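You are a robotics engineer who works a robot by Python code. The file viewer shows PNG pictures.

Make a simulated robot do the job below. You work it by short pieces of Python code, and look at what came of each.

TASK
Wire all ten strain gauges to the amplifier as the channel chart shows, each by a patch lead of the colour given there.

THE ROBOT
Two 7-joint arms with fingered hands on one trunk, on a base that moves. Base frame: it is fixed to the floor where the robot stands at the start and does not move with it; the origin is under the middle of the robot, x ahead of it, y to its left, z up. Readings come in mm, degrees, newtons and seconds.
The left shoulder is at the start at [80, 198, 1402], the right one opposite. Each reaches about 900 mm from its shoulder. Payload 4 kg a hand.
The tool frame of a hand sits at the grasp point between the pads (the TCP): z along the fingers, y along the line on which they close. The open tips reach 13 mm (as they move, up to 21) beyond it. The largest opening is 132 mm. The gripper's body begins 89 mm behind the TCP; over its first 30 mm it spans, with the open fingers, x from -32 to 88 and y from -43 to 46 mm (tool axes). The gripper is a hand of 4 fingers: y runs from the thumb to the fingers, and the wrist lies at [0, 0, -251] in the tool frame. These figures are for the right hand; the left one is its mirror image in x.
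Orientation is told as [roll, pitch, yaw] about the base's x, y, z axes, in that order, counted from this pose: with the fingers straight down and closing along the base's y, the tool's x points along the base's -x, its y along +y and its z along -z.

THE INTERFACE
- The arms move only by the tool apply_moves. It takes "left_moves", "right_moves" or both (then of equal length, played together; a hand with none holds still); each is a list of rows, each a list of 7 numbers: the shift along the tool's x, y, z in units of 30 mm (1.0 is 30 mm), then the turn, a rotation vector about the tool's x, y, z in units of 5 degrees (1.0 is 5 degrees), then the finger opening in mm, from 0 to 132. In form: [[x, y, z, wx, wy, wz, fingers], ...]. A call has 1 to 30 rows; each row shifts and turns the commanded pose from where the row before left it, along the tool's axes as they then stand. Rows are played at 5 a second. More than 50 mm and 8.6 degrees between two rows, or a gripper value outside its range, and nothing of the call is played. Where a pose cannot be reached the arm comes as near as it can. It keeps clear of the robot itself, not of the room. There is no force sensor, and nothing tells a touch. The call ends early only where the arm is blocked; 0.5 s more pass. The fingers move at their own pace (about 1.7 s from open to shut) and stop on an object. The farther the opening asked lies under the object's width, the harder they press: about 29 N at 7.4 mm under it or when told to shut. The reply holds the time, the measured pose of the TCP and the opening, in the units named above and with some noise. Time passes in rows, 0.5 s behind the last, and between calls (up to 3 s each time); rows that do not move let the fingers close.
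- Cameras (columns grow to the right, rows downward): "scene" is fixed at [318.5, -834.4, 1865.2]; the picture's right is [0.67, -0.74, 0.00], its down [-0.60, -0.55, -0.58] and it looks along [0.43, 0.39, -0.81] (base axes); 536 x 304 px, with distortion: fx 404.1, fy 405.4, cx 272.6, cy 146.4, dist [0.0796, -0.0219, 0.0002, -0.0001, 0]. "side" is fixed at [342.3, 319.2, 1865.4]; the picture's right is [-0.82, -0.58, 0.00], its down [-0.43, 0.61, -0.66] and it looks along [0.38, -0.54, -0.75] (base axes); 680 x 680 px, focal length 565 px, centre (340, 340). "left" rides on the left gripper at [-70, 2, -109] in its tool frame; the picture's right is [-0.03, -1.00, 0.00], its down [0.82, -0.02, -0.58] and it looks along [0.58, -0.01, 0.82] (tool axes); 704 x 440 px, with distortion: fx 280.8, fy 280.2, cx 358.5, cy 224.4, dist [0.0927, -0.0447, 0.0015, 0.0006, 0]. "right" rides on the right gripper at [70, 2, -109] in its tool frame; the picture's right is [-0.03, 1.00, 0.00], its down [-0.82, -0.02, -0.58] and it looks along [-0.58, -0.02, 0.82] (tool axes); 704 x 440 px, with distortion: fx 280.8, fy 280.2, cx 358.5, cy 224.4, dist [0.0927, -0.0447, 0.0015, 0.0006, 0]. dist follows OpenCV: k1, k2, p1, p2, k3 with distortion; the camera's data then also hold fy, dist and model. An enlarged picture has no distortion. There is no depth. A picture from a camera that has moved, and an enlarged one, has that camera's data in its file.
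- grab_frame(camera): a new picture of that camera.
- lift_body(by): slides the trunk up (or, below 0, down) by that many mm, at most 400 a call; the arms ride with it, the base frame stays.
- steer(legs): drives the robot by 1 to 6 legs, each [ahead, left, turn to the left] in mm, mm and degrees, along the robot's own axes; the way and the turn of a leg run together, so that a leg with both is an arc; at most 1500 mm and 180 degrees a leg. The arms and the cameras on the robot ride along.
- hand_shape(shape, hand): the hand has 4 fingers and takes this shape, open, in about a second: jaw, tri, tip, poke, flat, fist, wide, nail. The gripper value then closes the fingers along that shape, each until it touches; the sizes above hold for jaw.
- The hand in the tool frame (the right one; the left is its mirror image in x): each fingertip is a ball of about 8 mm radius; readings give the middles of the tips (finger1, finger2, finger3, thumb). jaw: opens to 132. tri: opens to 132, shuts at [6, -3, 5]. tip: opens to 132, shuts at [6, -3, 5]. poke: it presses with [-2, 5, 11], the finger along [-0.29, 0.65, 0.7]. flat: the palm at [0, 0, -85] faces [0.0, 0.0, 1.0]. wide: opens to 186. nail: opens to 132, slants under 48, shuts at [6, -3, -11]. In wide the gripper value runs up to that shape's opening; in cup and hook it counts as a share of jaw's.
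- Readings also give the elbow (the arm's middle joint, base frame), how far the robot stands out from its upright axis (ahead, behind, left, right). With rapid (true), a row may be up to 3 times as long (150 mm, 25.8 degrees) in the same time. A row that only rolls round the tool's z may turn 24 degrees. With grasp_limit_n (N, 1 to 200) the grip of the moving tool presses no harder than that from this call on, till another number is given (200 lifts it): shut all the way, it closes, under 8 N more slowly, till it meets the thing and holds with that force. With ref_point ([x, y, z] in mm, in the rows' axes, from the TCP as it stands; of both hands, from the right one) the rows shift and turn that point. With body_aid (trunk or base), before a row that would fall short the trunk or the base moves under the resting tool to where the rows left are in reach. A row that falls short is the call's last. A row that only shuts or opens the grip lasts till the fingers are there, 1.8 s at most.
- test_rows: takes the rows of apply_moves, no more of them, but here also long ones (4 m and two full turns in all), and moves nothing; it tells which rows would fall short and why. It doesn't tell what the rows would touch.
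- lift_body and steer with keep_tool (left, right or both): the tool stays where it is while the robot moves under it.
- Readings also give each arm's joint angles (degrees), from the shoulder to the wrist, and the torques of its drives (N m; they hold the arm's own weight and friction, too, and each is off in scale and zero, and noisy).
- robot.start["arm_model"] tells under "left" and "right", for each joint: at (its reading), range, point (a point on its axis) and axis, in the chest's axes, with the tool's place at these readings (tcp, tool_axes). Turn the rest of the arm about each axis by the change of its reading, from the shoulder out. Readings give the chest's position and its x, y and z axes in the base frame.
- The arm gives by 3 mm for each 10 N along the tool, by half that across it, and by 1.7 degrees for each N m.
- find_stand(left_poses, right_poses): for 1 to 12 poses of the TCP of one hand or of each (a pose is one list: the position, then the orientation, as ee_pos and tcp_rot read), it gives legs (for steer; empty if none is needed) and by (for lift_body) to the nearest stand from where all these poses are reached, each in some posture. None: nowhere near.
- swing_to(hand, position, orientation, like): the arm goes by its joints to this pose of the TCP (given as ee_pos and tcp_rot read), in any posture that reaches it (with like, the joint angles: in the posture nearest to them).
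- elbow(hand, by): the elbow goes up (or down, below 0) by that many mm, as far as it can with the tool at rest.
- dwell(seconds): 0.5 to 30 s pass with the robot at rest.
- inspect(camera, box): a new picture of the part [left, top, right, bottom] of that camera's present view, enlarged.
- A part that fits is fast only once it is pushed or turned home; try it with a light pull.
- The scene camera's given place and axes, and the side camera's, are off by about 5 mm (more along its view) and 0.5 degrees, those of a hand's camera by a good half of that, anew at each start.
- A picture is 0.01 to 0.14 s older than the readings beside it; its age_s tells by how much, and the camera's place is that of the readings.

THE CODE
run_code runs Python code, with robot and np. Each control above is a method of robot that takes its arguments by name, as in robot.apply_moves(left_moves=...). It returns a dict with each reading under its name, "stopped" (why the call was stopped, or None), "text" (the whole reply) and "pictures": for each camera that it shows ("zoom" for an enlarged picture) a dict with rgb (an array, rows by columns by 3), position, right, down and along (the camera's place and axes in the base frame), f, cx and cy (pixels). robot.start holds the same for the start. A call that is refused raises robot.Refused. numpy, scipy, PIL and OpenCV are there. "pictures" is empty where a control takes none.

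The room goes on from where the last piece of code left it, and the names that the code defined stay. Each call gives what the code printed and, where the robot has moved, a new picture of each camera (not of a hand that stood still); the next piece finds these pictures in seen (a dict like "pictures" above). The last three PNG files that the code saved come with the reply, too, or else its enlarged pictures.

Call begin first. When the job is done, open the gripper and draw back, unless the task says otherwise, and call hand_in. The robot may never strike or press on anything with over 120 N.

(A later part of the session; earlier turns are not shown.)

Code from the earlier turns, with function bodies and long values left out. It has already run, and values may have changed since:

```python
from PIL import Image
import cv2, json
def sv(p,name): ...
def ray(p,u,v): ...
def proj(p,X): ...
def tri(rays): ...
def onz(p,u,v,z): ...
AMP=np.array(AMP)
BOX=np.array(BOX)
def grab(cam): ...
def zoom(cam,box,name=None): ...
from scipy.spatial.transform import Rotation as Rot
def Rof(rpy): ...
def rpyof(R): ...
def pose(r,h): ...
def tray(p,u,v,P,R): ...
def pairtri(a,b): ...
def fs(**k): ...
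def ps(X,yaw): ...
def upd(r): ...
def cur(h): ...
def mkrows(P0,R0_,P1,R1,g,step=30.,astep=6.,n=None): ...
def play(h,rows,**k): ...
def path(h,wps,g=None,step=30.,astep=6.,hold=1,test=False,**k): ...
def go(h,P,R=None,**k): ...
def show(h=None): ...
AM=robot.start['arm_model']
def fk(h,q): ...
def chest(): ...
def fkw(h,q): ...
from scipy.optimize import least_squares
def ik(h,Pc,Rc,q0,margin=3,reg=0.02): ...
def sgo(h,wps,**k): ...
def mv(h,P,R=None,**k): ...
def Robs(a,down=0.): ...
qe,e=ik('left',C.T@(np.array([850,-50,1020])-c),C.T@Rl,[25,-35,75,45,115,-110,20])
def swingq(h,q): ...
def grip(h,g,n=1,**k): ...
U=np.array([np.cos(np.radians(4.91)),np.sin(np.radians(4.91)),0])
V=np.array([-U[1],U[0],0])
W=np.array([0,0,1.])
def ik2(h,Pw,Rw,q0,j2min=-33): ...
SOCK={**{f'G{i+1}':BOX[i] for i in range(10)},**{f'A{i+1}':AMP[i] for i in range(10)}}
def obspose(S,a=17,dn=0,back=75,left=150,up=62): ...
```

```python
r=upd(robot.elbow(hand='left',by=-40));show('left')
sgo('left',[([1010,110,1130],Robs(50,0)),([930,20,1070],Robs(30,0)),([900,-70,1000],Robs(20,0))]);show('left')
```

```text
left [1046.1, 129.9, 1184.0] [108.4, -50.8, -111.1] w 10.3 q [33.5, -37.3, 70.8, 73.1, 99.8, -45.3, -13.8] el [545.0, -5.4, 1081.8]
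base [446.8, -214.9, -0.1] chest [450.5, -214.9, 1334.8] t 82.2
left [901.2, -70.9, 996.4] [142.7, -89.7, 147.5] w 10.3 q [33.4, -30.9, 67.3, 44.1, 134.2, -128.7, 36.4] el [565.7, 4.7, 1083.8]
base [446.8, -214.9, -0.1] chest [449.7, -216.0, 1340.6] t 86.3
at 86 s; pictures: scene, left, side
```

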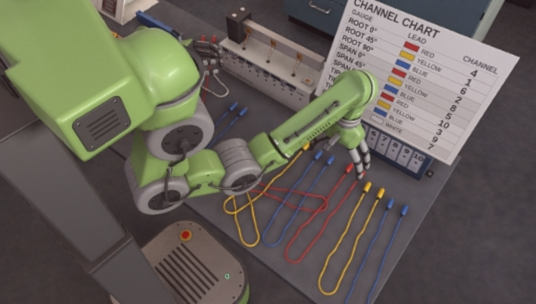

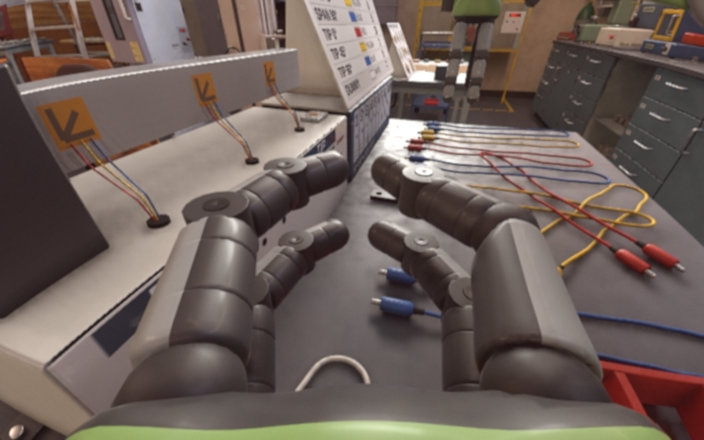

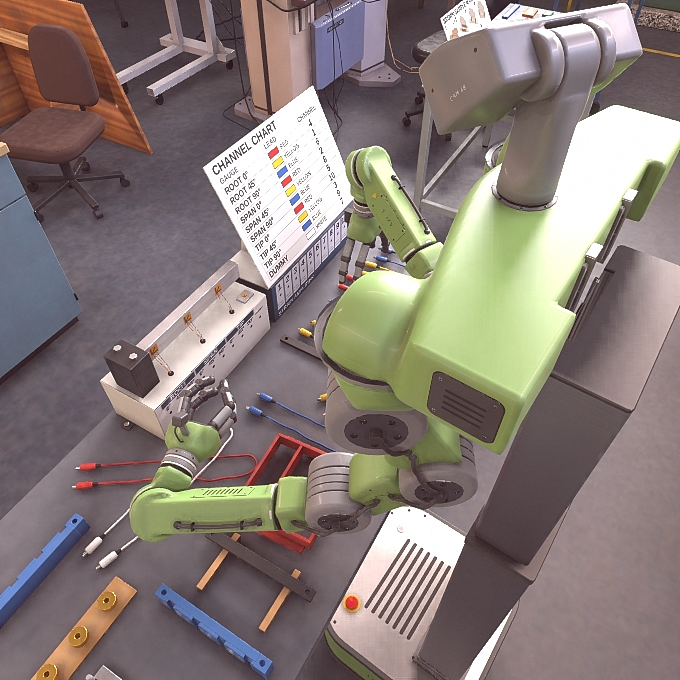

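```python
from scipy import ndimage as ndi
def zoomat(cam,X,half=120,name=None,p0=None):
    p0=p0 or grab(cam);u,v=proj(p0,X)[0];H,Wd=p0['rgb'].shape[:2]
    hv=half*H/Wd;u=np.clip(u,half,Wd-half);v=np.clip(v,hv,H-hv)
    return zoom(cam,[round(u-half),round(v-hv),round(u+half),round(v+hv)],name)
def findsock(p,S,search=7.):
    # S: predicted 3D; returns (u,v) or None
    if (S-p['position'])@p['along']<20: return None
    u,v=proj(p,S)[0];img=p['rgb'].astype(float);H,Wd=img.shape[:2]
    a=(proj(p,S+V)[0]-[u,v]);b=(proj(p,S+W)[0]-[u,v])
    if not(5<u<Wd-5 and 5<v<H-5): return None
    k=8.;n=int((search+7)*k)
    M=np.array([[a[0]/k,b[0]/k,u-n*(a[0]+b[0])/k],[a[1]/k,b[1]/k,v-n*(a[1]+b[1])/k]])
    g=cv2.warpAffine(img.mean(2).astype(np.float32),M,(2*n+1,2*n+1),flags=cv2.INTER_LINEAR|cv2.WARP_INVERSE_MAP,borderMode=cv2.BORDER_REPLICATE)
    m=int(6*k);yy,xx=np.mgrid[-m:m+1,-m:m+1];rr=np.hypot(xx,yy)/k
    T=np.clip((rr-3.0)/0.8,0,1).astype(np.float32)
    res=cv2.matchTemplate(g,T,cv2.TM_CCOEFF_NORMED)
    j,i=np.unravel_index(res.argmax(),res.shape)
    if res[j,i]<0.85 or j in(0,res.shape[0]-1) or i in (0,res.shape[1]-1): return None
    di=.5*(res[j,i-1]-res[j,i+1])/(res[j,i-1]-2*res[j,i]+res[j,i+1]);dj=.5*(res[j-1,i]-res[j+1,i])/(res[j-1,i]-2*res[j,i]+res[j+1,i])
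    return M@np.array([i+di+m,j+dj+m,1.])
CAL=[]
def calview(h):
    upd(robot.dwell(seconds=0.5))
    p=grab(h);det={}
    for k,S in SOCK.items():
        uv=findsock(p,S)
        if uv is not None: det[k]=uv
    P,R=cur(h);CAL.append((h,{k:v for k,v in p.items() if k!='rgb'},P,R,det))
    print(h,P.round(0),{k:(v-proj(p,SOCK[k])[0]).round(1).tolist() for k,v in det.items()})
    return p
calview('right')
for P_,rp in [([930,-600,960],[0,0,5]),([930,-640,990],[0,-15,-20]),([950,-560,975],[0,0,35]),([900,-480,950],[0,-15,-25]),([940,-450,950],[15,0,5]),([930,-400,960],[-12,-5,30]),([880,-380,930],[0,-20,5])]:
    try: mv('right',P_,Rof(rp)); calview('right')
    except RuntimeError as e: print(P_,str(e)[:200])
```

```text
right [ 886. -553.  979.] {'G8': [-5.7, -3.7], 'G9': [-4.8, -3.4], 'G10': [-4.0, -3.7], 'A2': [-0.9, -3.5], 'A3': [0.4, -3.2], 'A4': [1.2, -3.3], 'A5': [2.2, -2.9], 'A6': [3.5, -3.3], 'A7': [4.6, -3.5], 'A8': [5.7, -3.2]}
right [ 931. -598.  961.] {'A1': [-1.2, -5.3], 'A4': [1.6, -4.8], 'A5': [2.9, -4.3], 'A6': [4.1, -4.6], 'A7': [5.4, -4.8], 'A8': [6.6, -4.4], 'A9': [7.8, -4.6]}
right [ 929. -641.  988.] {'A3': [-3.5, -3.4], 'A4': [-2.5, -3.4], 'A6': [0.4, -3.6], 'A7': [1.3, -3.8], 'A8': [2.2, -3.6], 'A9': [2.7, -3.7], 'A10': [3.4, -3.6]}
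right [ 948. -561.  976.] {'G6': [-4.3, -3.8], 'A1': [-2.5, -3.8], 'A2': [-1.3, -3.1], 'A3': [-0.4, -2.7], 'A4': [0.2, -2.4], 'A5': [1.4, -1.6], 'A6': [3.2, -1.5], 'A7': [5.3, -1.1], 'A10': [13.2, 2.1]}
right [ 901. -480.  952.] {'G10': [-5.3, -6.4], 'A2': [-0.0, -5.9], 'A3': [1.2, -5.3], 'A4': [1.9, -5.5], 'A5': [2.5, -4.9], 'A6': [2.9, -5.1], 'A7': [3.3, -5.2], 'A8': [3.8, -4.8], 'A9': [3.9, -4.7], 'A10': [4.3, -4.6]}
right [ 942. -449.  949.] {'G5': [-5.1, -3.5], 'G6': [-4.8, -4.0], 'A1': [1.2, -6.0], 'A2': [2.6, -6.3], 'A3': [4.7, -6.8], 'A4': [7.1, -7.6], 'A7': [15.9, -10.5], 'A8': [16.3, -9.5]}
right [ 927. -401.  960.] {'G2': [-3.4, -4.1], 'G3': [-3.4, -4.3], 'G4': [-3.6, -4.7], 'G9': [-0.0, -3.4], 'G10': [1.1, -3.3], 'A1': [4.3, -2.2], 'A2': [6.0, -1.5], 'A6': [14.4, 1.6], 'A7': [15.9, 2.1]}
right [ 881. -381.  930.] {'G4': [-4.4, -4.2], 'G5': [-3.5, -3.9], 'G9': [-0.0, -3.9], 'G10': [0.8, -4.0], 'A1': [3.4, -4.2], 'A2': [4.5, -4.0], 'A3': [5.5, -3.7], 'A7': [10.4, -4.0]}
at 104 s; pictures: scene, right, left, side
```

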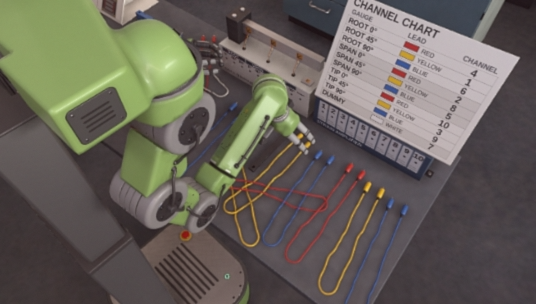

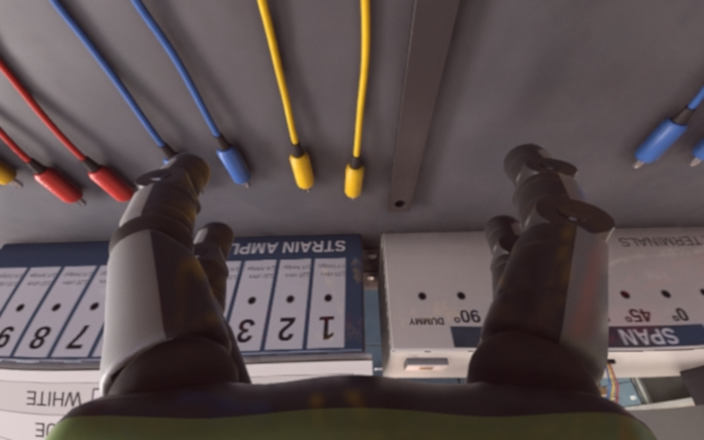

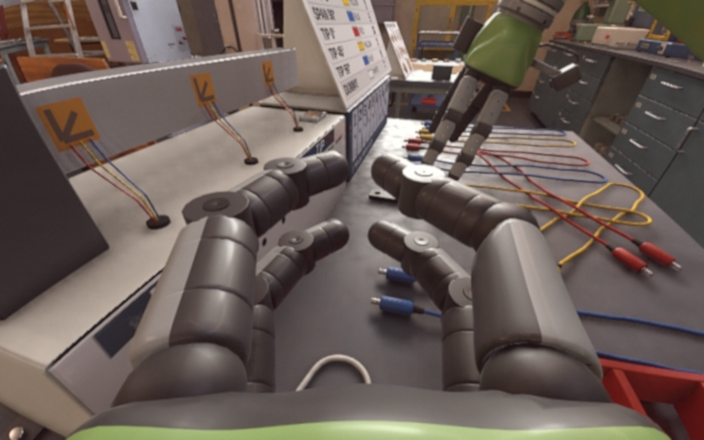

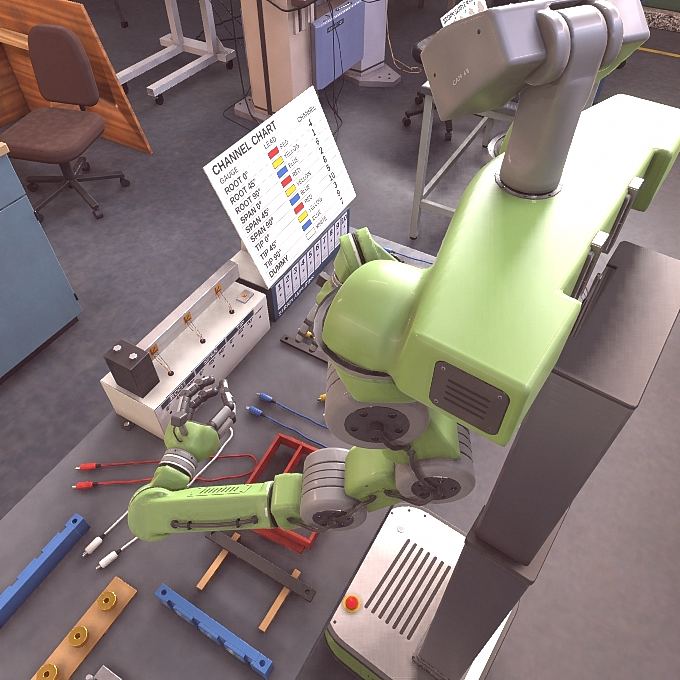

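```python
show('right')
mv('right',[900,-420,980],Rof([0,0,5]));calview('right');show('right')
def orth(r_,d_,a_):
    M=np.array([r_,d_,a_],float).T;u,s,vt=np.linalg.svd(M);return u@vt
def nominal(h):
    # mean of given camera pose in the tool frame
    Rs=[];ts=[]
    for hh,p,P,R,det in CAL:
        if hh==h: Rs.append(R.T@orth(p['right'],p['down'],p['along']));ts.append(R.T@(p['position']-P))
    return np.mean(ts,0),Rot.from_matrix(Rs).mean().as_matrix()
tn,Rn=nominal('right');print(tn,Rn.T)
def sockmodel(x):
    o=x[:3];a=np.radians(x[3]);v=np.array([-np.sin(a),np.cos(a),0])
    d={}
    for i in range(10): d[f'A{i+1}']=o-v*x[4]*i; d[f'G{i+1}']=o+v*(x[5]+x[4]*(9-i))
    return d
def campic(p,pos,Rc):
    q=dict(p);q['position']=pos;q['right'],q['down'],q['along']=Rc.T;return q
views=[v for v in CAL if v[0]=='right']
def resid(x):
    S=sockmodel(x);t=tn+x[6:9];Rm=Rn@Rot.from_rotvec(np.radians(x[9:12])).as_matrix();out=[]
    for i,(h,p,P,R,det) in enumerate(views):
        y=x[12+6*i:18+6*i]
        Rr=Rot.from_rotvec(np.radians(y[3:])).as_matrix()@R
        q=campic(p,P+y[:3]+Rr@t,Rr@Rm)
        ks=list(det);out+=list(((proj(q,[S[k] for k in ks])-np.array([det[k] for k in ks]))/0.2).ravel())
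        out+=list(y[:3]/1.0)+list(y[3:]/0.15)
    out+=list(x[6:9]/3)+list(x[9:12]/0.4)
    return np.array(out)
x0=np.r_[AMP[0],4.91,34,84.3,np.zeros(6+6*len(views))]
s=least_squares(resid,x0,loss='soft_l1');x=s.x
print(x[:12],np.sqrt(np.mean(s.fun**2)));print(x[12:].reshape(-1,6))
print('sd',np.sqrt(np.diag(np.linalg.inv(s.jac.T@s.jac)))[:12])
```

```text
right [880.8, -380.6, 929.6] [0.2, -19.7, 4.9] w 131.8 q [-5.6, -31.7, 43.8, 105.7, 138.4, 121.3, 48.7] el [509.6, -415.9, 1054.6]
base [446.8, -214.9, -0.1] chest [449.9, -215.6, 1355.3] t 104.4
right [ 900. -419.  980.] {'G5': [-4.3, -3.6], 'G6': [-3.9, -4.0], 'G10': [-0.4, -3.7], 'A1': [2.0, -3.5], 'A2': [3.1, -3.3], 'A3': [4.0, -3.1], 'A4': [5.3, -3.1], 'A9': [10.4, -2.8]}
right [899.5, -418.7, 980.4] [-0.2, -0.2, 4.9] w 131.8 q [0.3, -25.0, 74.8, 66.8, 111.7, 157.3, 16.2] el [607.4, -416.6, 1129.1]
base [446.8, -214.9, -0.1] chest [450.2, -213.6, 1362.5] t 106.4
[  69.59    2.38 -108.63] [[-0.03  1.    0.  ]
 [-0.82 -0.02 -0.58]
 [-0.58 -0.02  0.82]]
[1022.73 -399.27  918.43    4.96   33.97   83.92    1.05    0.16   -3.32    0.18   -0.12    0.12] 0.34328684350576455
[[ 0.15  0.9  -0.09 -0.02 -0.    0.07]
 [ 0.04 -0.05 -1.53 -0.13  0.03 -0.11]
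 [ 0.15  0.08  0.5  -0.01 -0.03 -0.06]
 [ 0.21 -0.3   0.18 -0.06 -0.02 -0.01]
 [-0.1   0.03 -0.84  0.06  0.04  0.1 ]
 [-0.97 -1.15  0.66  0.05 -0.01 -0.09]
 [ 0.24  0.07  0.12 -0.   -0.01  0.  ]
 [-0.47 -0.04  0.43  0.02 -0.02  0.05]
 [ 0.48  0.29 -0.13  0.06 -0.    0.03]]
sd [1.26 1.31 2.43 0.19 0.13 0.35 1.07 1.09 2.49 0.16 0.14 0.15]
at 106 s; pictures: scene, right, side
```

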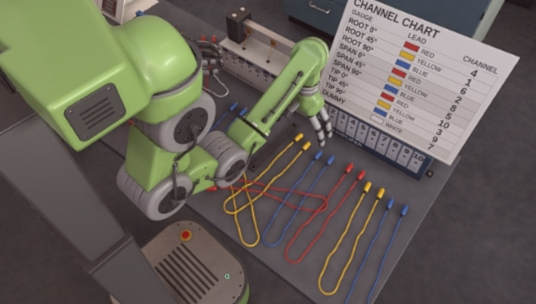

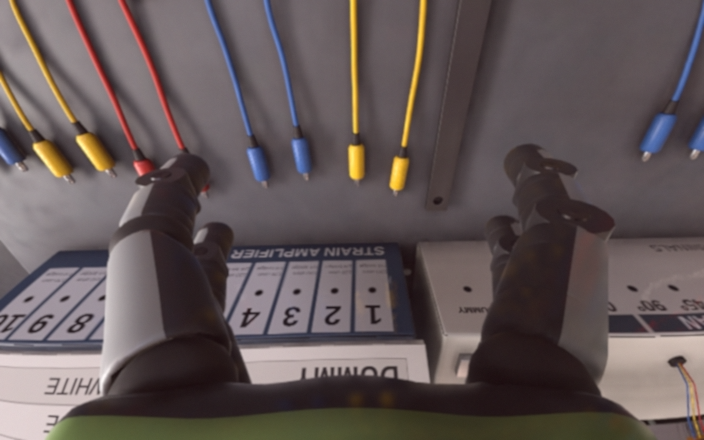

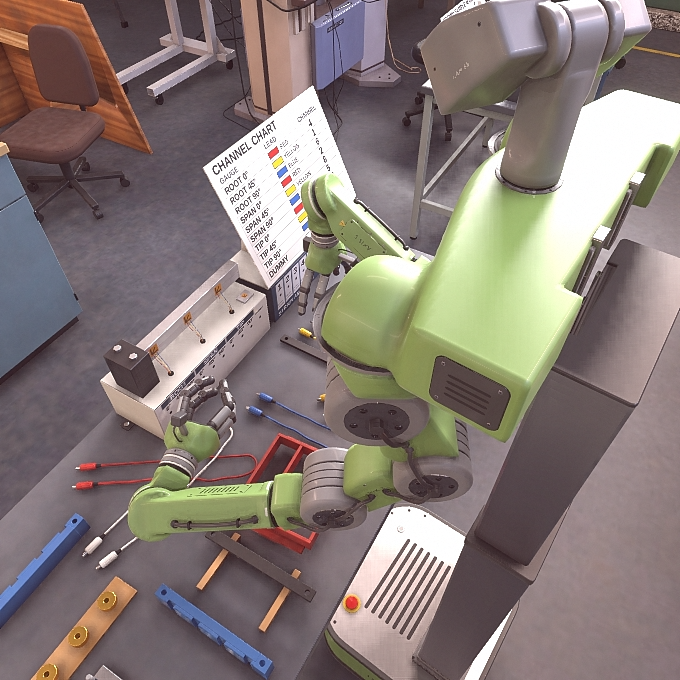

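```python
HE={'right':[tn+x[6:9],Rn@Rot.from_rotvec(np.radians(x[9:12])).as_matrix()]}
xb=x.copy()
def toolpic(p,h):
    t,Rm=HE[h];return campic(p,t,Rm)
def sphere_outline(q,Cn,r,n=60):
    d=Cn-q['position'];D=np.linalg.norm(d);d=d/D;a=np.cross(d,[0.3,0.5,0.8]);a/=np.linalg.norm(a);b=np.cross(d,a)
    th=np.linspace(0,2*np.pi,n);rr=r*np.sqrt(1-(r/D)**2)
    return proj(q,Cn-d*r*r/D+rr*(np.outer(np.cos(th),a)+np.outer(np.sin(th),b)))
def drawpts(img,pts,col,r=1):
    for u,v in pts: 
        if abs(u)<5000 and abs(v)<5000: cv2.circle(img,(int(round(u*16)),int(round(v*16))),int(r*16),col,-1,cv2.LINE_AA,4)
def gam(img,g=0.6): return (255*(img/255.)**g).astype(np.uint8)
TIPZ=[];tiles=[]
p0=toolpic(grab('right'),'right')
for Cn in [[18,-74,5],[18,74,5],[-18,-74,5],[-18,74,5]]:
    Cn=np.array(Cn,float);z_=toolpic(zoomat('right',Cn,60,p0=p0),'right');TIPZ.append((Cn,z_))
    im=gam(z_['rgb']);drawpts(im,sphere_outline(z_,Cn,8),(0,255,0));tiles.append(im)
Image.fromarray(np.vstack([np.hstack(tiles[:2]),np.hstack(tiles[2:])])).save('a.png')
```

```text
at 106 s; pictures: a.png
```

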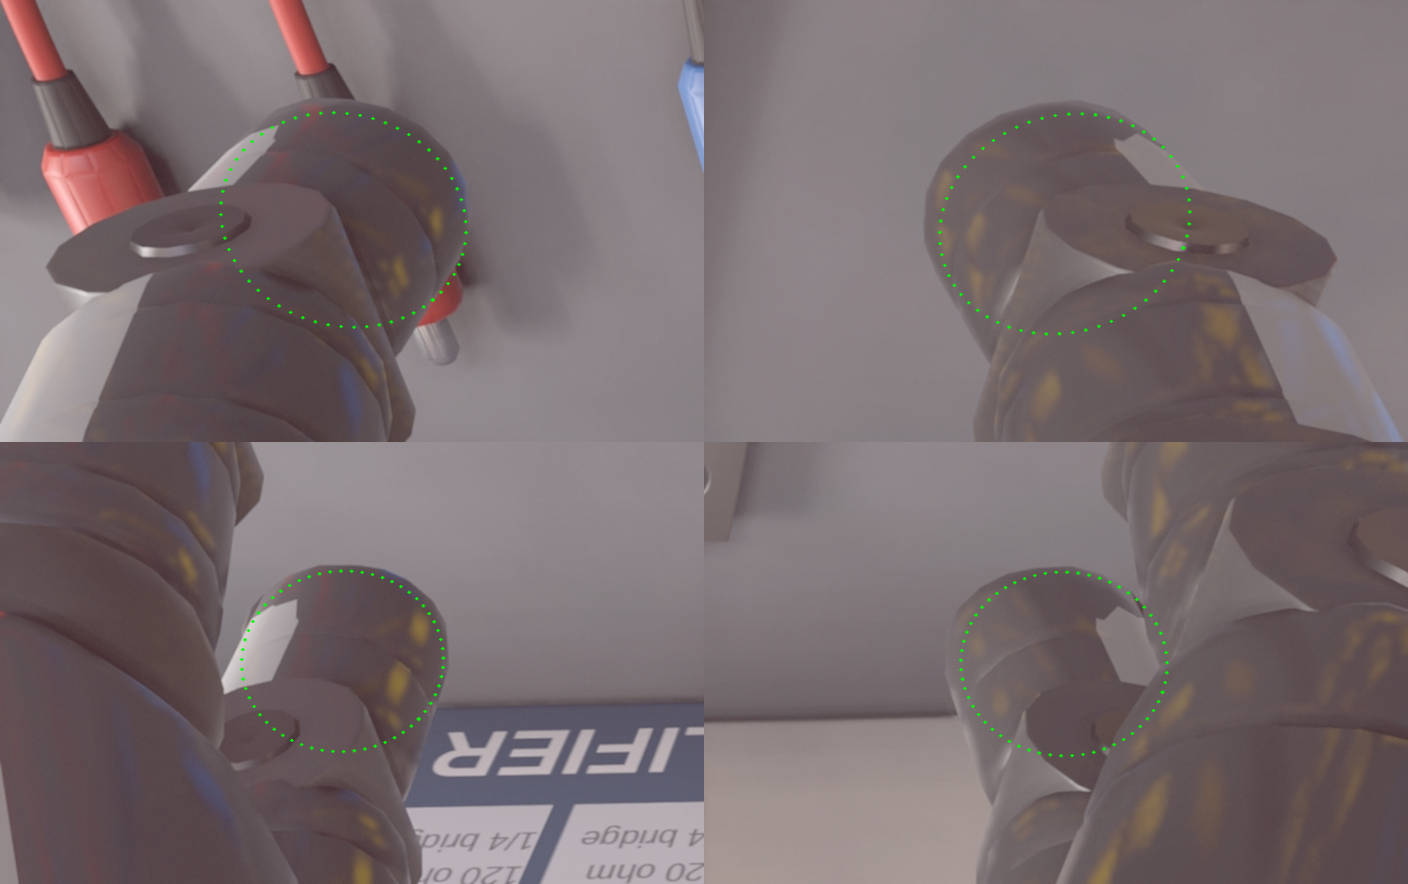

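```python
HE['right'][0]=HE['right'][0]+np.array([0.2,0.5,0.3])
SOCK=sockmodel(xb);U=np.array([np.cos(np.radians(4.96)),np.sin(np.radians(4.96)),0]);V=np.array([-U[1],U[0],0])
LE=[(1,4,'R'),(2,1,'Y'),(3,6,'B'),(4,2,'R'),(5,8,'Y'),(6,5,'B'),(7,10,'R'),(8,3,'Y'),(9,9,'B'),(10,7,'W')]
from functools import lru_cache
@lru_cache(None)
def best(mask):
    if mask==1023: return 0,[()]
    G={LE[i][0] for i in range(10) if mask>>i&1};A={LE[i][1] for i in range(10) if mask>>i&1}
    res=[]
    for i in range(10):
        if not mask>>i&1:
            g,a,_=LE[i];cst=(g-1 in G and g+1 in G)+(a-1 in A and a+1 in A)
            b,ps_=best(mask|1<<i);res+= [(b+cst,(i,)+q) for q in ps_]
    m=min(r_[0] for r_ in res);return m,[r_[1] for r_ in res if r_[0]==m][:200]
m,ps_=best(0);print(m,len(ps_))
for i in range(10):
    b,q=best(1<<i);print(b,[LE[j] for j in (i,)+q[0]])
def wpic(p,h,P=None,R=None):
    if P is None: P,R=cur(h)
    t,Rm=HE[h];return campic(p,P+R@t,R@Rm)
mv('right',[905,-400,915],Rof([0,0,5]),g=40,hold=4);upd(robot.dwell(seconds=0.5));show('right')
p0=wpic(grab('right'),'right')
za=wpic(zoomat('right',[925,-400,856],110,'a',p0=p0),'right')
```

```text
2 200
2 [(1, 4, 'R'), (6, 5, 'B'), (7, 10, 'R'), (8, 3, 'Y'), (9, 9, 'B'), (5, 8, 'Y'), (4, 2, 'R'), (2, 1, 'Y'), (3, 6, 'B'), (10, 7, 'W')]
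2 [(2, 1, 'Y'), (3, 6, 'B'), (4, 2, 'R'), (10, 7, 'W'), (5, 8, 'Y'), (6, 5, 'B'), (1, 4, 'R'), (9, 9, 'B'), (7, 10, 'R'), (8, 3, 'Y')]
2 [(3, 6, 'B'), (2, 1, 'Y'), (4, 2, 'R'), (10, 7, 'W'), (5, 8, 'Y'), (6, 5, 'B'), (1, 4, 'R'), (9, 9, 'B'), (7, 10, 'R'), (8, 3, 'Y')]
2 [(4, 2, 'R'), (3, 6, 'B'), (2, 1, 'Y'), (10, 7, 'W'), (5, 8, 'Y'), (6, 5, 'B'), (1, 4, 'R'), (9, 9, 'B'), (7, 10, 'R'), (8, 3, 'Y')]
2 [(5, 8, 'Y'), (4, 2, 'R'), (8, 3, 'Y'), (9, 9, 'B'), (7, 10, 'R'), (10, 7, 'W'), (3, 6, 'B'), (2, 1, 'Y'), (1, 4, 'R'), (6, 5, 'B')]
2 [(6, 5, 'B'), (1, 4, 'R'), (7, 10, 'R'), (8, 3, 'Y'), (9, 9, 'B'), (5, 8, 'Y'), (4, 2, 'R'), (2, 1, 'Y'), (3, 6, 'B'), (10, 7, 'W')]
2 [(7, 10, 'R'), (1, 4, 'R'), (6, 5, 'B'), (8, 3, 'Y'), (9, 9, 'B'), (5, 8, 'Y'), (4, 2, 'R'), (2, 1, 'Y'), (3, 6, 'B'), (10, 7, 'W')]
2 [(8, 3, 'Y'), (1, 4, 'R'), (7, 10, 'R'), (6, 5, 'B'), (9, 9, 'B'), (5, 8, 'Y'), (4, 2, 'R'), (2, 1, 'Y'), (3, 6, 'B'), (10, 7, 'W')]
2 [(9, 9, 'B'), (1, 4, 'R'), (8, 3, 'Y'), (7, 10, 'R'), (6, 5, 'B'), (5, 8, 'Y'), (4, 2, 'R'), (2, 1, 'Y'), (3, 6, 'B'), (10, 7, 'W')]
2 [(10, 7, 'W'), (2, 1, 'Y'), (3, 6, 'B'), (4, 2, 'R'), (5, 8, 'Y'), (6, 5, 'B'), (1, 4, 'R'), (9, 9, 'B'), (7, 10, 'R'), (8, 3, 'Y')]
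right [903.6, -399.6, 916.2] [0.2, 0.2, 4.9] w 40.3 q [-2.3, -19.6, 58.7, 71.3, 123.8, 143.3, 30.8] el [604.2, -409.2, 1093.8]
base [446.8, -214.9, -0.1] chest [450.2, -213.5, 1362.4] t 108.7
at 109 s; pictures: scene, right, side, a.png
```

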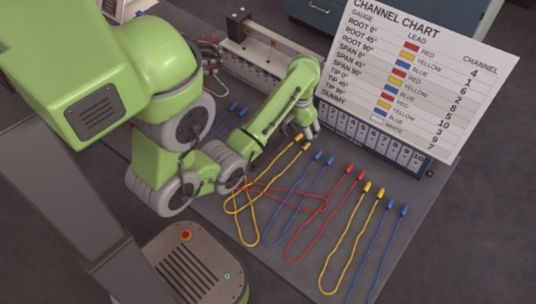

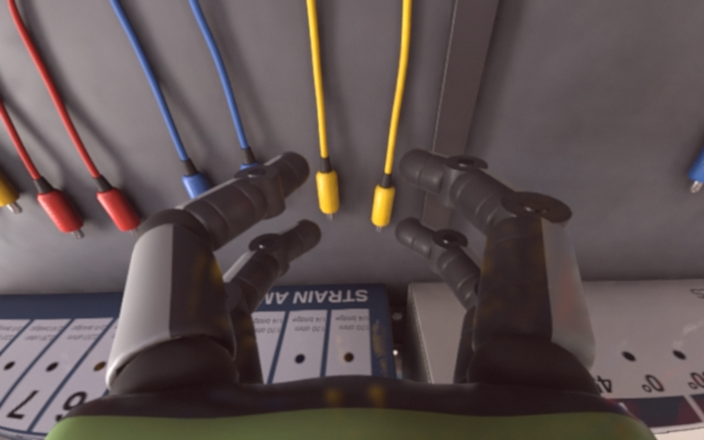

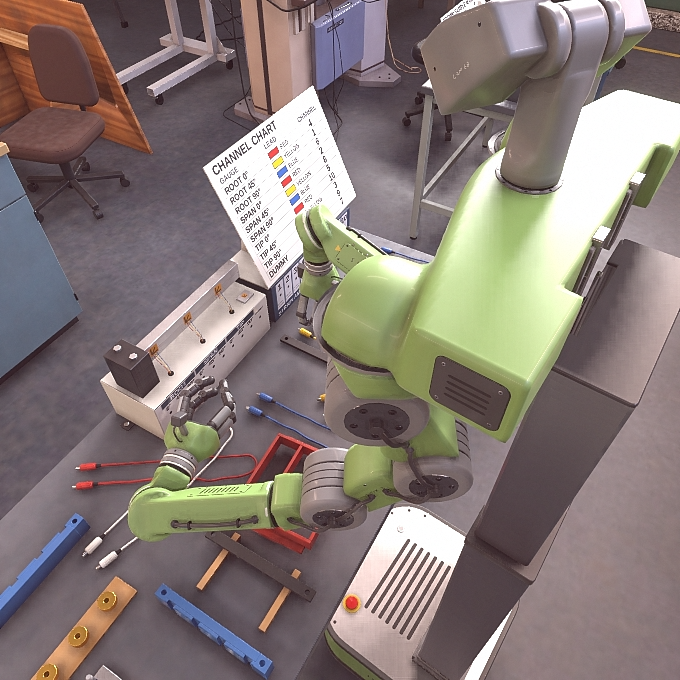

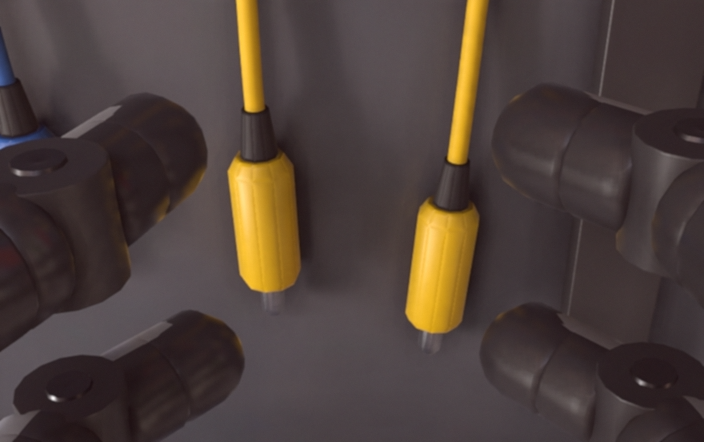

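```python
mv('right',[925,-425,915],Rof([0,0,-70]),g=60,hold=4);upd(robot.dwell(seconds=0.5));show('right')
p0=wpic(grab('right'),'right')
zb=wpic(zoomat('right',[928,-400,856],110,'b',p0=p0),'right')
Image.fromarray(gam(zb['rgb'])).resize((1408,884),Image.LANCZOS).save('b.png')
Image.fromarray(gam(za['rgb'])).resize((1408,884),Image.LANCZOS).save('a.png')
```

```text
right [926.3, -426.2, 914.7] [0.1, -0.1, -70.0] w 59.1 q [1.5, -7.4, 41.8, 79.4, 117.9, 150.3, 96.1] el [631.4, -418.6, 1079.2]
base [446.8, -214.9, -0.1] chest [450.0, -216.0, 1360.4] t 112.7
at 113 s; pictures: scene, right, left, side, b.png, a.png
```

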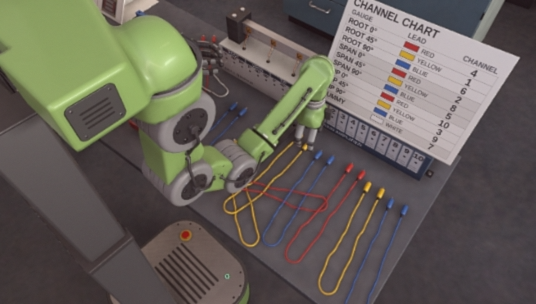

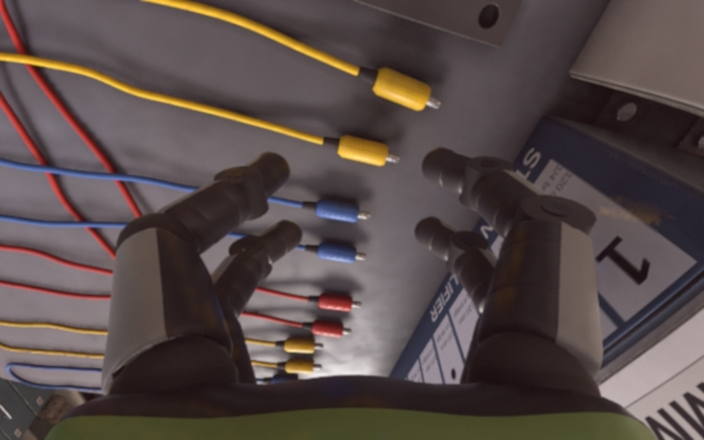

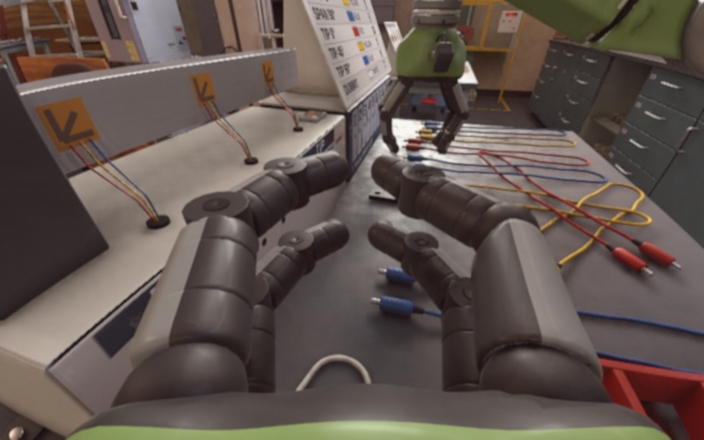

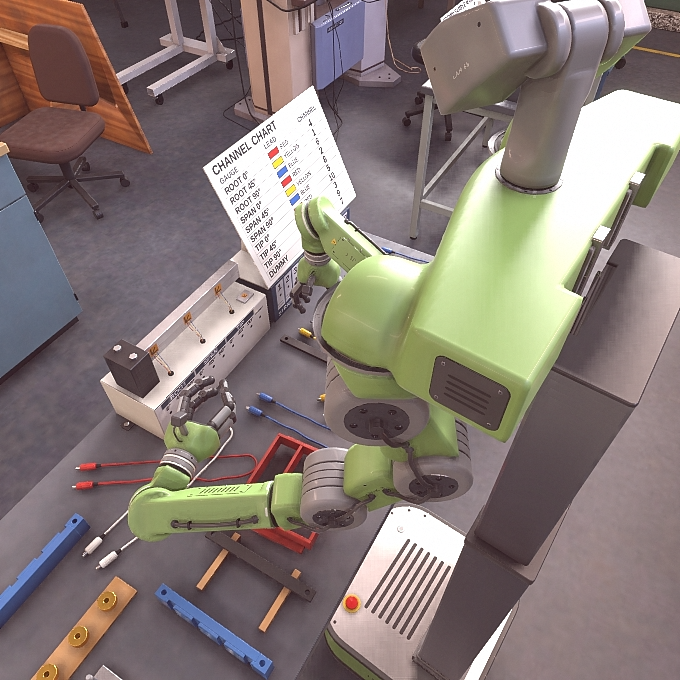

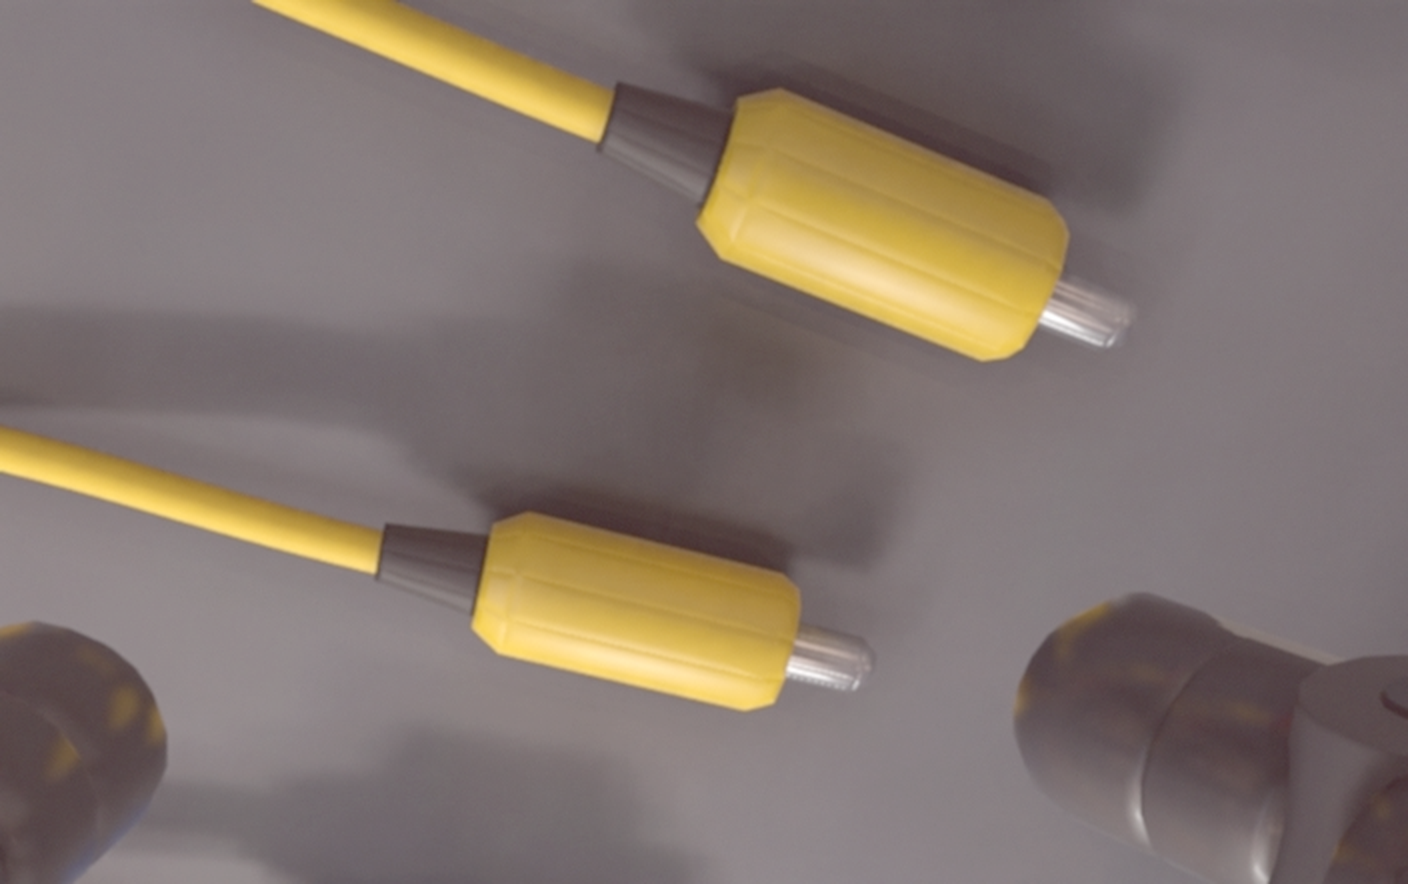

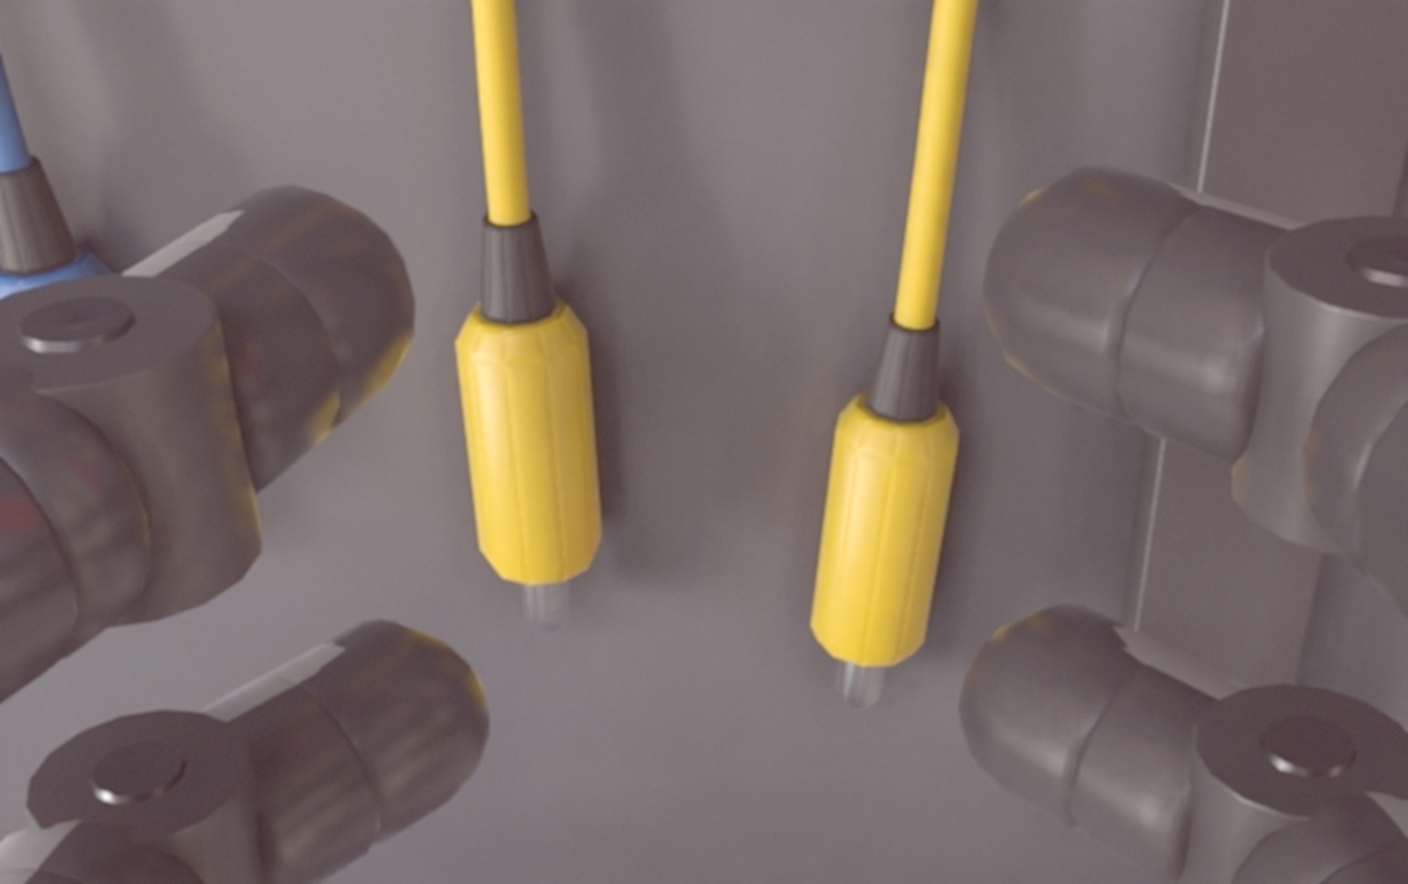

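```python
def T2(a,b): return tri([ray(za,a[0]/2-.25,a[1]/2-.25),ray(zb,b[0]/2-.25,b[1]/2-.25)])
for nm,a,b in [('boot1',(915,321),(609,117)),('tip1',(861,703),(1131,326)),('boot2',(510,216),(381,552)),('tip2',(548,626),(876,665))]:
    X,e=T2(a,b);print(nm,X,np.array(e))
B,_=T2((510,216),(381,552));T_,_=T2((548,626),(876,665));ax=(T_-B)/np.linalg.norm(T_-B);print(np.linalg.norm(T_-B),ax)
for nm,uv in [('bootsmall',(386,524)),('bootsmall',(377,579)),('bootbig',(487,536)),('bootbig',(471,611)),('rear',(494,521)),('rear',(472,626)),('cham',(531,512)),('cham',(498,654)),('fcham',(783,575)),('fcham',(746,711)),('front',(800,591)),('front',(775,704)),('pin',(801,625)),('pin',(787,679)),('pin2',(862,637)),('pin2',(851,692)),('cord',(200,478)),('cord',(190,522))]:
    o,d=ray(zb,uv[0]/2-.25,uv[1]/2-.25);n=np.cross(d,ax);n/=np.linalg.norm(n)
    s_=np.linalg.lstsq(np.stack([ax,-d],1),o-T_,rcond=None)[0][0];print(nm,round(s_,1),round((o-T_)@n,2))
```

```text
boot1 [ 911.53 -378.56  853.02] [0.24 0.24]
tip1 [ 960.95 -379.49  853.64] [0.37 0.37]
boot2 [ 902.41 -420.74  853.02] [0.26 0.26]
tip2 [ 952.43 -416.76  852.39] [0.01 0.01]
50.18550075646607 [ 1.    0.08 -0.01]
bootsmall -50.1 -2.4
bootsmall -50.0 2.77
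bootbig -40.4 -3.47
bootbig -40.5 3.72
rear -40.1 -4.97
rear -40.2 5.09
cham -36.8 -6.57
cham -37.2 7.14
fcham -11.4 -6.32
fcham -11.8 7.21
front -9.3 -5.22
front -9.1 5.92
pin -8.4 -2.1
pin -8.5 3.28
pin2 -2.1 -2.32
pin2 -1.8 3.12
cord -67.9 -2.6
cord -68.1 1.53
at 113 s; pictures: none, as the robot has not moved
```

```python
BODY=[(-9.1,5.5),(-11.2,6.9),(-37,6.9),(-40.2,5.0)];PIN=[(0,1.3),(-2,2.7),(-9,2.7)];BOOT=[(-40.2,3.6),(-50.2,2.6)]
TH=np.linspace(0,2*np.pi,28,endpoint=False)
def axof(yaw,pit):
    y,p=np.radians([yaw,pit]);return np.array([np.cos(y)*np.cos(p),np.sin(y)*np.cos(p),np.sin(p)])
def pproj(q,X):
    if q.get('dist') is not None: return proj(q,X)
    X=np.atleast_2d(X)-q['position'];z=X@q['along']
    return np.stack([q['cx']+q['f']*(X@q['right'])/z,q['cy']+q['f']*(X@q['down'])/z],1)
def hull(q,T,ax,rings=BODY):
    a=np.cross(ax,W);a/=np.linalg.norm(a);b=np.cross(ax,a);cc=np.outer(np.cos(TH),a)+np.outer(np.sin(TH),b)
    uv=pproj(q,np.vstack([T+s*ax+r*cc for s,r in rings]))
    idx=cv2.convexHull(uv.astype(np.float32),returnPoints=False)[:,0];return uv[idx]
def sdist(H,pts):
    e=np.roll(H,-1,0)-H;n=np.stack([e[:,1],-e[:,0]],1);n/=np.linalg.norm(n,axis=1)[:,None]+1e-9
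    if ((H.mean(0)-H)*n).sum()>0: n=-n
    return (pts@n.T-(H*n).sum(1)).max(1)
def colmask(img,col):
    f=cv2.GaussianBlur(img.astype(np.float32),(0,0),0.8);R_,G_,B_=f[...,0],f[...,1],f[...,2];s=f.sum(2)+30
    if col=='Y': return ((np.minimum(R_,G_*1.25)-B_)/s>0.10)&(G_>0.55*R_)&(R_>70)
    if col=='R': return ((R_-np.maximum(G_,B_))/s>0.13)&(G_<0.62*R_)&(R_>70)
    if col=='B': return ((B_-R_)/s>0.07)&(B_>BTH[0])
    if col=='W': return (f.min(2)>WTH[0])
BTH=[85];WTH=[135]
def contour(q,col,T,ax,grow=3.):
    m=colmask(q['rgb'],col).astype(np.uint8);mmpx=q['f']/((T-20*ax-q['position'])@q['along'])
    H=hull(q,T,ax);roi=np.zeros_like(m);cv2.fillConvexPoly(roi,H.round().astype(np.int32),1)
    k=lambda mm:cv2.getStructuringElement(cv2.MORPH_ELLIPSE,(int(mm*mmpx)//2*2+1,)*2)
    m=cv2.morphologyEx(m,cv2.MORPH_CLOSE,k(0.6));m=cv2.morphologyEx(m,cv2.MORPH_OPEN,k(0.8))
    big=cv2.dilate(roi,k(2*grow));n,lab=cv2.connectedComponents(m*big)
    keep=[i for i in range(1,n) if ((lab==i)&(roi>0)).sum()>max(6*mmpx**2,0.4*(lab==i).sum())]
    mm=np.isin(lab,keep).astype(np.uint8);cs,_=cv2.findContours(mm,cv2.RETR_EXTERNAL,cv2.CHAIN_APPROX_NONE)
    if not cs: return np.zeros((0,2)),mmpx
    pts=np.vstack([c_[:,0,:] for c_ in cs]);inn=cv2.erode(big,np.ones((5,5),np.uint8));Hh,Ww=m.shape
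    ok=(inn[pts[:,1],pts[:,0]]>0)&(pts[:,0]>1)&(pts[:,1]>1)&(pts[:,0]<Ww-2)&(pts[:,1]<Hh-2)
    return pts[ok][::2].astype(float),mmpx
def fitplug(qs,col,x0,sig=(5,5,5,10,10),grow=3.,iters=2):
    x0=np.array(x0,float);x=x0.copy();sig=np.array(sig,float)
    for it in range(iters):
        cs=[contour(q,col,x[:3],axof(*x[3:]),grow if it==0 else 2.) for q in qs]
        for sc in ([1.,0.4,0.15] if it==0 else [0.3,0.12]):
            def f(x):
                out=[]
                for q,(pts,k) in zip(qs,cs):
                    if len(pts)==0: continue
                    d=(sdist(hull(q,x[:3],axof(*x[3:])),pts)+0.5)/k
                    rho=np.where(d>0,np.log1p((d/(2*sc))**2)*4,(d/sc)**2/(1+(d/sc)**2/2))
                    out.append(np.sign(d)*np.sqrt(rho)*np.sqrt(2./k)*sc/0.15)
                return np.concatenate(out+[(x-x0)/sig])
            s=least_squares(f,x,diff_step=None,x_scale=1.,max_nfev=30);x=s.x
    inl=[float((np.abs((sdist(hull(q,x[:3],axof(*x[3:])),pts)+0.5)/k)<0.3).sum()*2/k) if len(pts) else 0. for q,(pts,k) in zip(qs,cs)]
    return x,cs,inl
def overlay(q,x,pts=None,socks=()):
    im=gam(q['rgb'],0.7).copy()
    if pts is not None: drawpts(im,pts[::2],(255,0,255),0.7)
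    if x is not None:
        for rings in (BODY,PIN,BOOT):
            H=hull(q,x[:3],axof(*x[3:]),rings);cv2.polylines(im,[(H*16).round().astype(np.int32)],True,(0,255,0),1,cv2.LINE_AA,4)
    for S in socks:
        H=pproj(q,S+3.25*(np.outer(np.cos(TH),V)+np.outer(np.sin(TH),W)));cv2.polylines(im,[(H*16).round().astype(np.int32)],True,(0,255,255),1,cv2.LINE_AA,4)
    return im
def save(ims,name='a.png'):
    Image.fromarray(np.hstack(ims)).save(name)
ims=[]
for q in (za,zb):
    for x0 in ([961,-379.5,854,-1,0],[952.4,-416.8,854,4.5,0]):
        x,cs,inl=fitplug([q],'Y',x0,sig=(5,5,10,10,0.01));print(x,inl)
    ims.append(overlay(q,x,cs[0][0]))
save(ims)
```

```text
[ 959.36 -380.23  856.14   -1.05   -0.  ] [66.35228674183647]
[ 947.75 -416.09  860.07    4.89    0.  ] [61.01506411506535]
[ 960.17 -379.73  857.28   -1.47    0.  ] [61.62428412701847]
[ 952.18 -416.15  855.9     4.59   -0.  ] [68.94022303083393]
at 113 s; pictures: a.png
```

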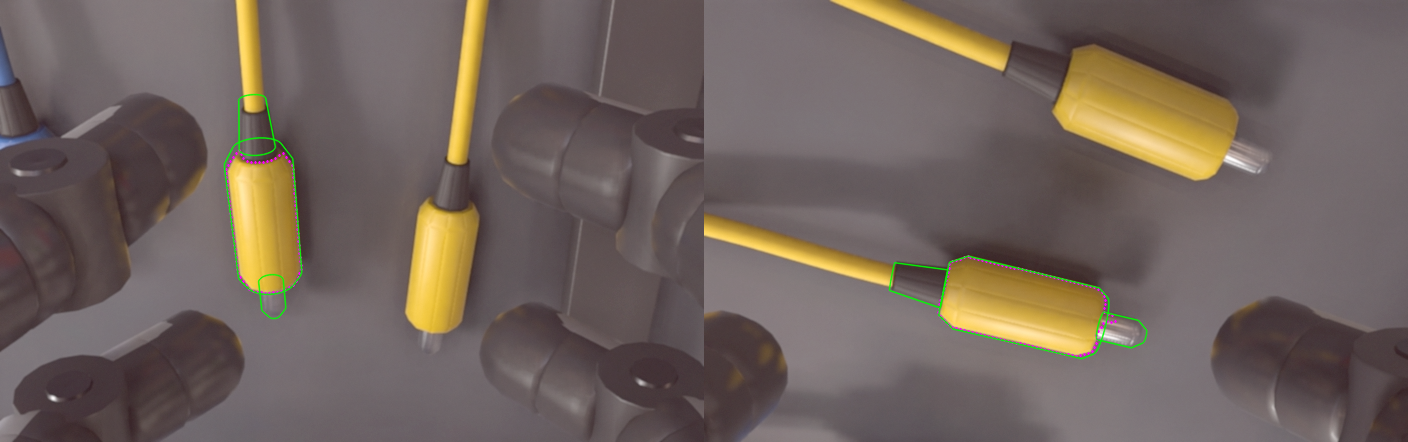

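```python
LY={'Y1':('Y',[-380,-418]),'Y2':('Y',None),'Y3':('Y',[-640,-680]),'B0':('B',[-170,-210]),'B1':('B',[-469,-508]),'B3':('B',[-717,-756]),'R1':('R',[-564,-605]),'R2':('R',None),'R3':('R',None),'W':('W',None)}
LN=list(LY)
@lru_cache(None)
def best2(mask,lm):
    if mask==1023: return 0,()
    G={LE[i][0] for i in range(10) if mask>>i&1};A={LE[i][1] for i in range(10) if mask>>i&1};bb=(1e9,())
    for i in range(10):
        if mask>>i&1: continue
        g,a,cl=LE[i];c0=3*((g-1 in G and g+1 in G)+(a-1 in A and a+1 in A))
        for j,n in enumerate(LN):
            if lm>>j&1 or LY[n][0]!=cl: continue
            cst=c0+{'Y2':.5,'R2':.25}.get(n,0)*len(G)
            for y in LY[n][1] or []:
                cst+=0.5*sum(-25<y-SOCK[f'A{k}'][1]<80 for k in A)+0.5*sum(-80<y-SOCK[f'G{k}'][1]<25 for k in G)
            b,q=best2(mask|1<<i,lm|1<<j)
            if b+cst<bb[0]: bb=(b+cst,((g,a,n),)+q)
    return bb
print(best2(0,0))
for i in (1,4,7): print(LE[i],best2(1<<i,1))
```

```text
(np.float64(11.0), ((2, 1, 'Y2'), (3, 6, 'B0'), (4, 2, 'R1'), (10, 7, 'W'), (5, 8, 'Y3'), (6, 5, 'B1'), (1, 4, 'R2'), (9, 9, 'B3'), (7, 10, 'R3'), (8, 3, 'Y1')))
(2, 1, 'Y') (np.float64(11.75), ((3, 6, 'B0'), (4, 2, 'R1'), (10, 7, 'W'), (5, 8, 'Y3'), (9, 9, 'B1'), (8, 3, 'Y2'), (1, 4, 'R2'), (6, 5, 'B3'), (7, 10, 'R3')))
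(5, 8, 'Y') (np.float64(12.75), ((8, 3, 'Y2'), (4, 2, 'R1'), (9, 9, 'B0'), (10, 7, 'W'), (3, 6, 'B1'), (2, 1, 'Y3'), (1, 4, 'R2'), (6, 5, 'B3'), (7, 10, 'R3')))
(8, 3, 'Y') (np.float64(11.75), ((4, 2, 'R1'), (9, 9, 'B0'), (5, 8, 'Y2'), (10, 7, 'W'), (3, 6, 'B1'), (2, 1, 'Y3'), (1, 4, 'R2'), (6, 5, 'B3'), (7, 10, 'R3')))
at 113 s; pictures: none, as the robot has not moved
```

```python
ZP=[855.4]
def hoverpose(x,s=-29.,up=20.):
    ax=axof(x[3],0);pin=np.array([x[0],x[1],ZP[0]])+s*ax
    return pin-18*ax+W*(5+up),Rof([0,0,x[3]])
def look(h,X,half=80):
    p0=wpic(grab(h),h);z_=wpic(zoomat(h,X,half,p0=p0),h);return p0,z_
def fittable(h,col,x0,half=75,sv_=True,grow=4.):
    x0=np.array([x0[0],x0[1],ZP[0],x0[3],0.])
    p0,z_=look(h,x0[:3]-25*axof(x0[3],0),half)
    x,cs,inl=fitplug([z_],col,x0,sig=(5,5,.01,15,.01),grow=grow,iters=3)
    print('table fit',x,np.round(inl));LAST['tab']=overlay(z_,x,cs[0][0])
    if sv_: save([LAST['tab']])
    return x
LAST={}
def rest(t=0.5): return upd(robot.dwell(seconds=t))
xp=np.array([951.5,-416.3,855.4,4.7,0])
mv('right',*hoverpose(xp,up=45),g=24)
mv('right',*hoverpose(xp,up=20),g=24)
P_,R_=obspose(SOCK['A1'],a=20,dn=8,back=95,left=150,up=55);mv('left',P_,R_,g=90);rest();show()
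HE['left']=[np.array([-70.,2,-109]),orth([-0.03,-1,0],[.82,-.02,-.58],[.58,-.01,.82])]
xp=fittable('right','Y',xp)
```

```text
left [916.7, -257.7, 974.3] [1.6, -82.0, -71.3] w 87.3 q [-0.7, -37.4, 62.8, 56.6, 107.5, -80.5, 17.2] el [530.7, -20.0, 1087.8]
right [904.8, -419.6, 880.7] [0.1, -0.1, 4.7] w 24.5 q [0.6, -16.6, 49.5, 74.5, 128.4, 136.8, 32.7] el [599.3, -412.5, 1077.3]
base [446.8, -214.9, -0.1] chest [451.0, -215.7, 1357.7] t 119.0
table fit [ 950.95 -415.85  855.4     4.78    0.  ] [60.]
at 119 s; pictures: scene, right, left, side, a.png
```

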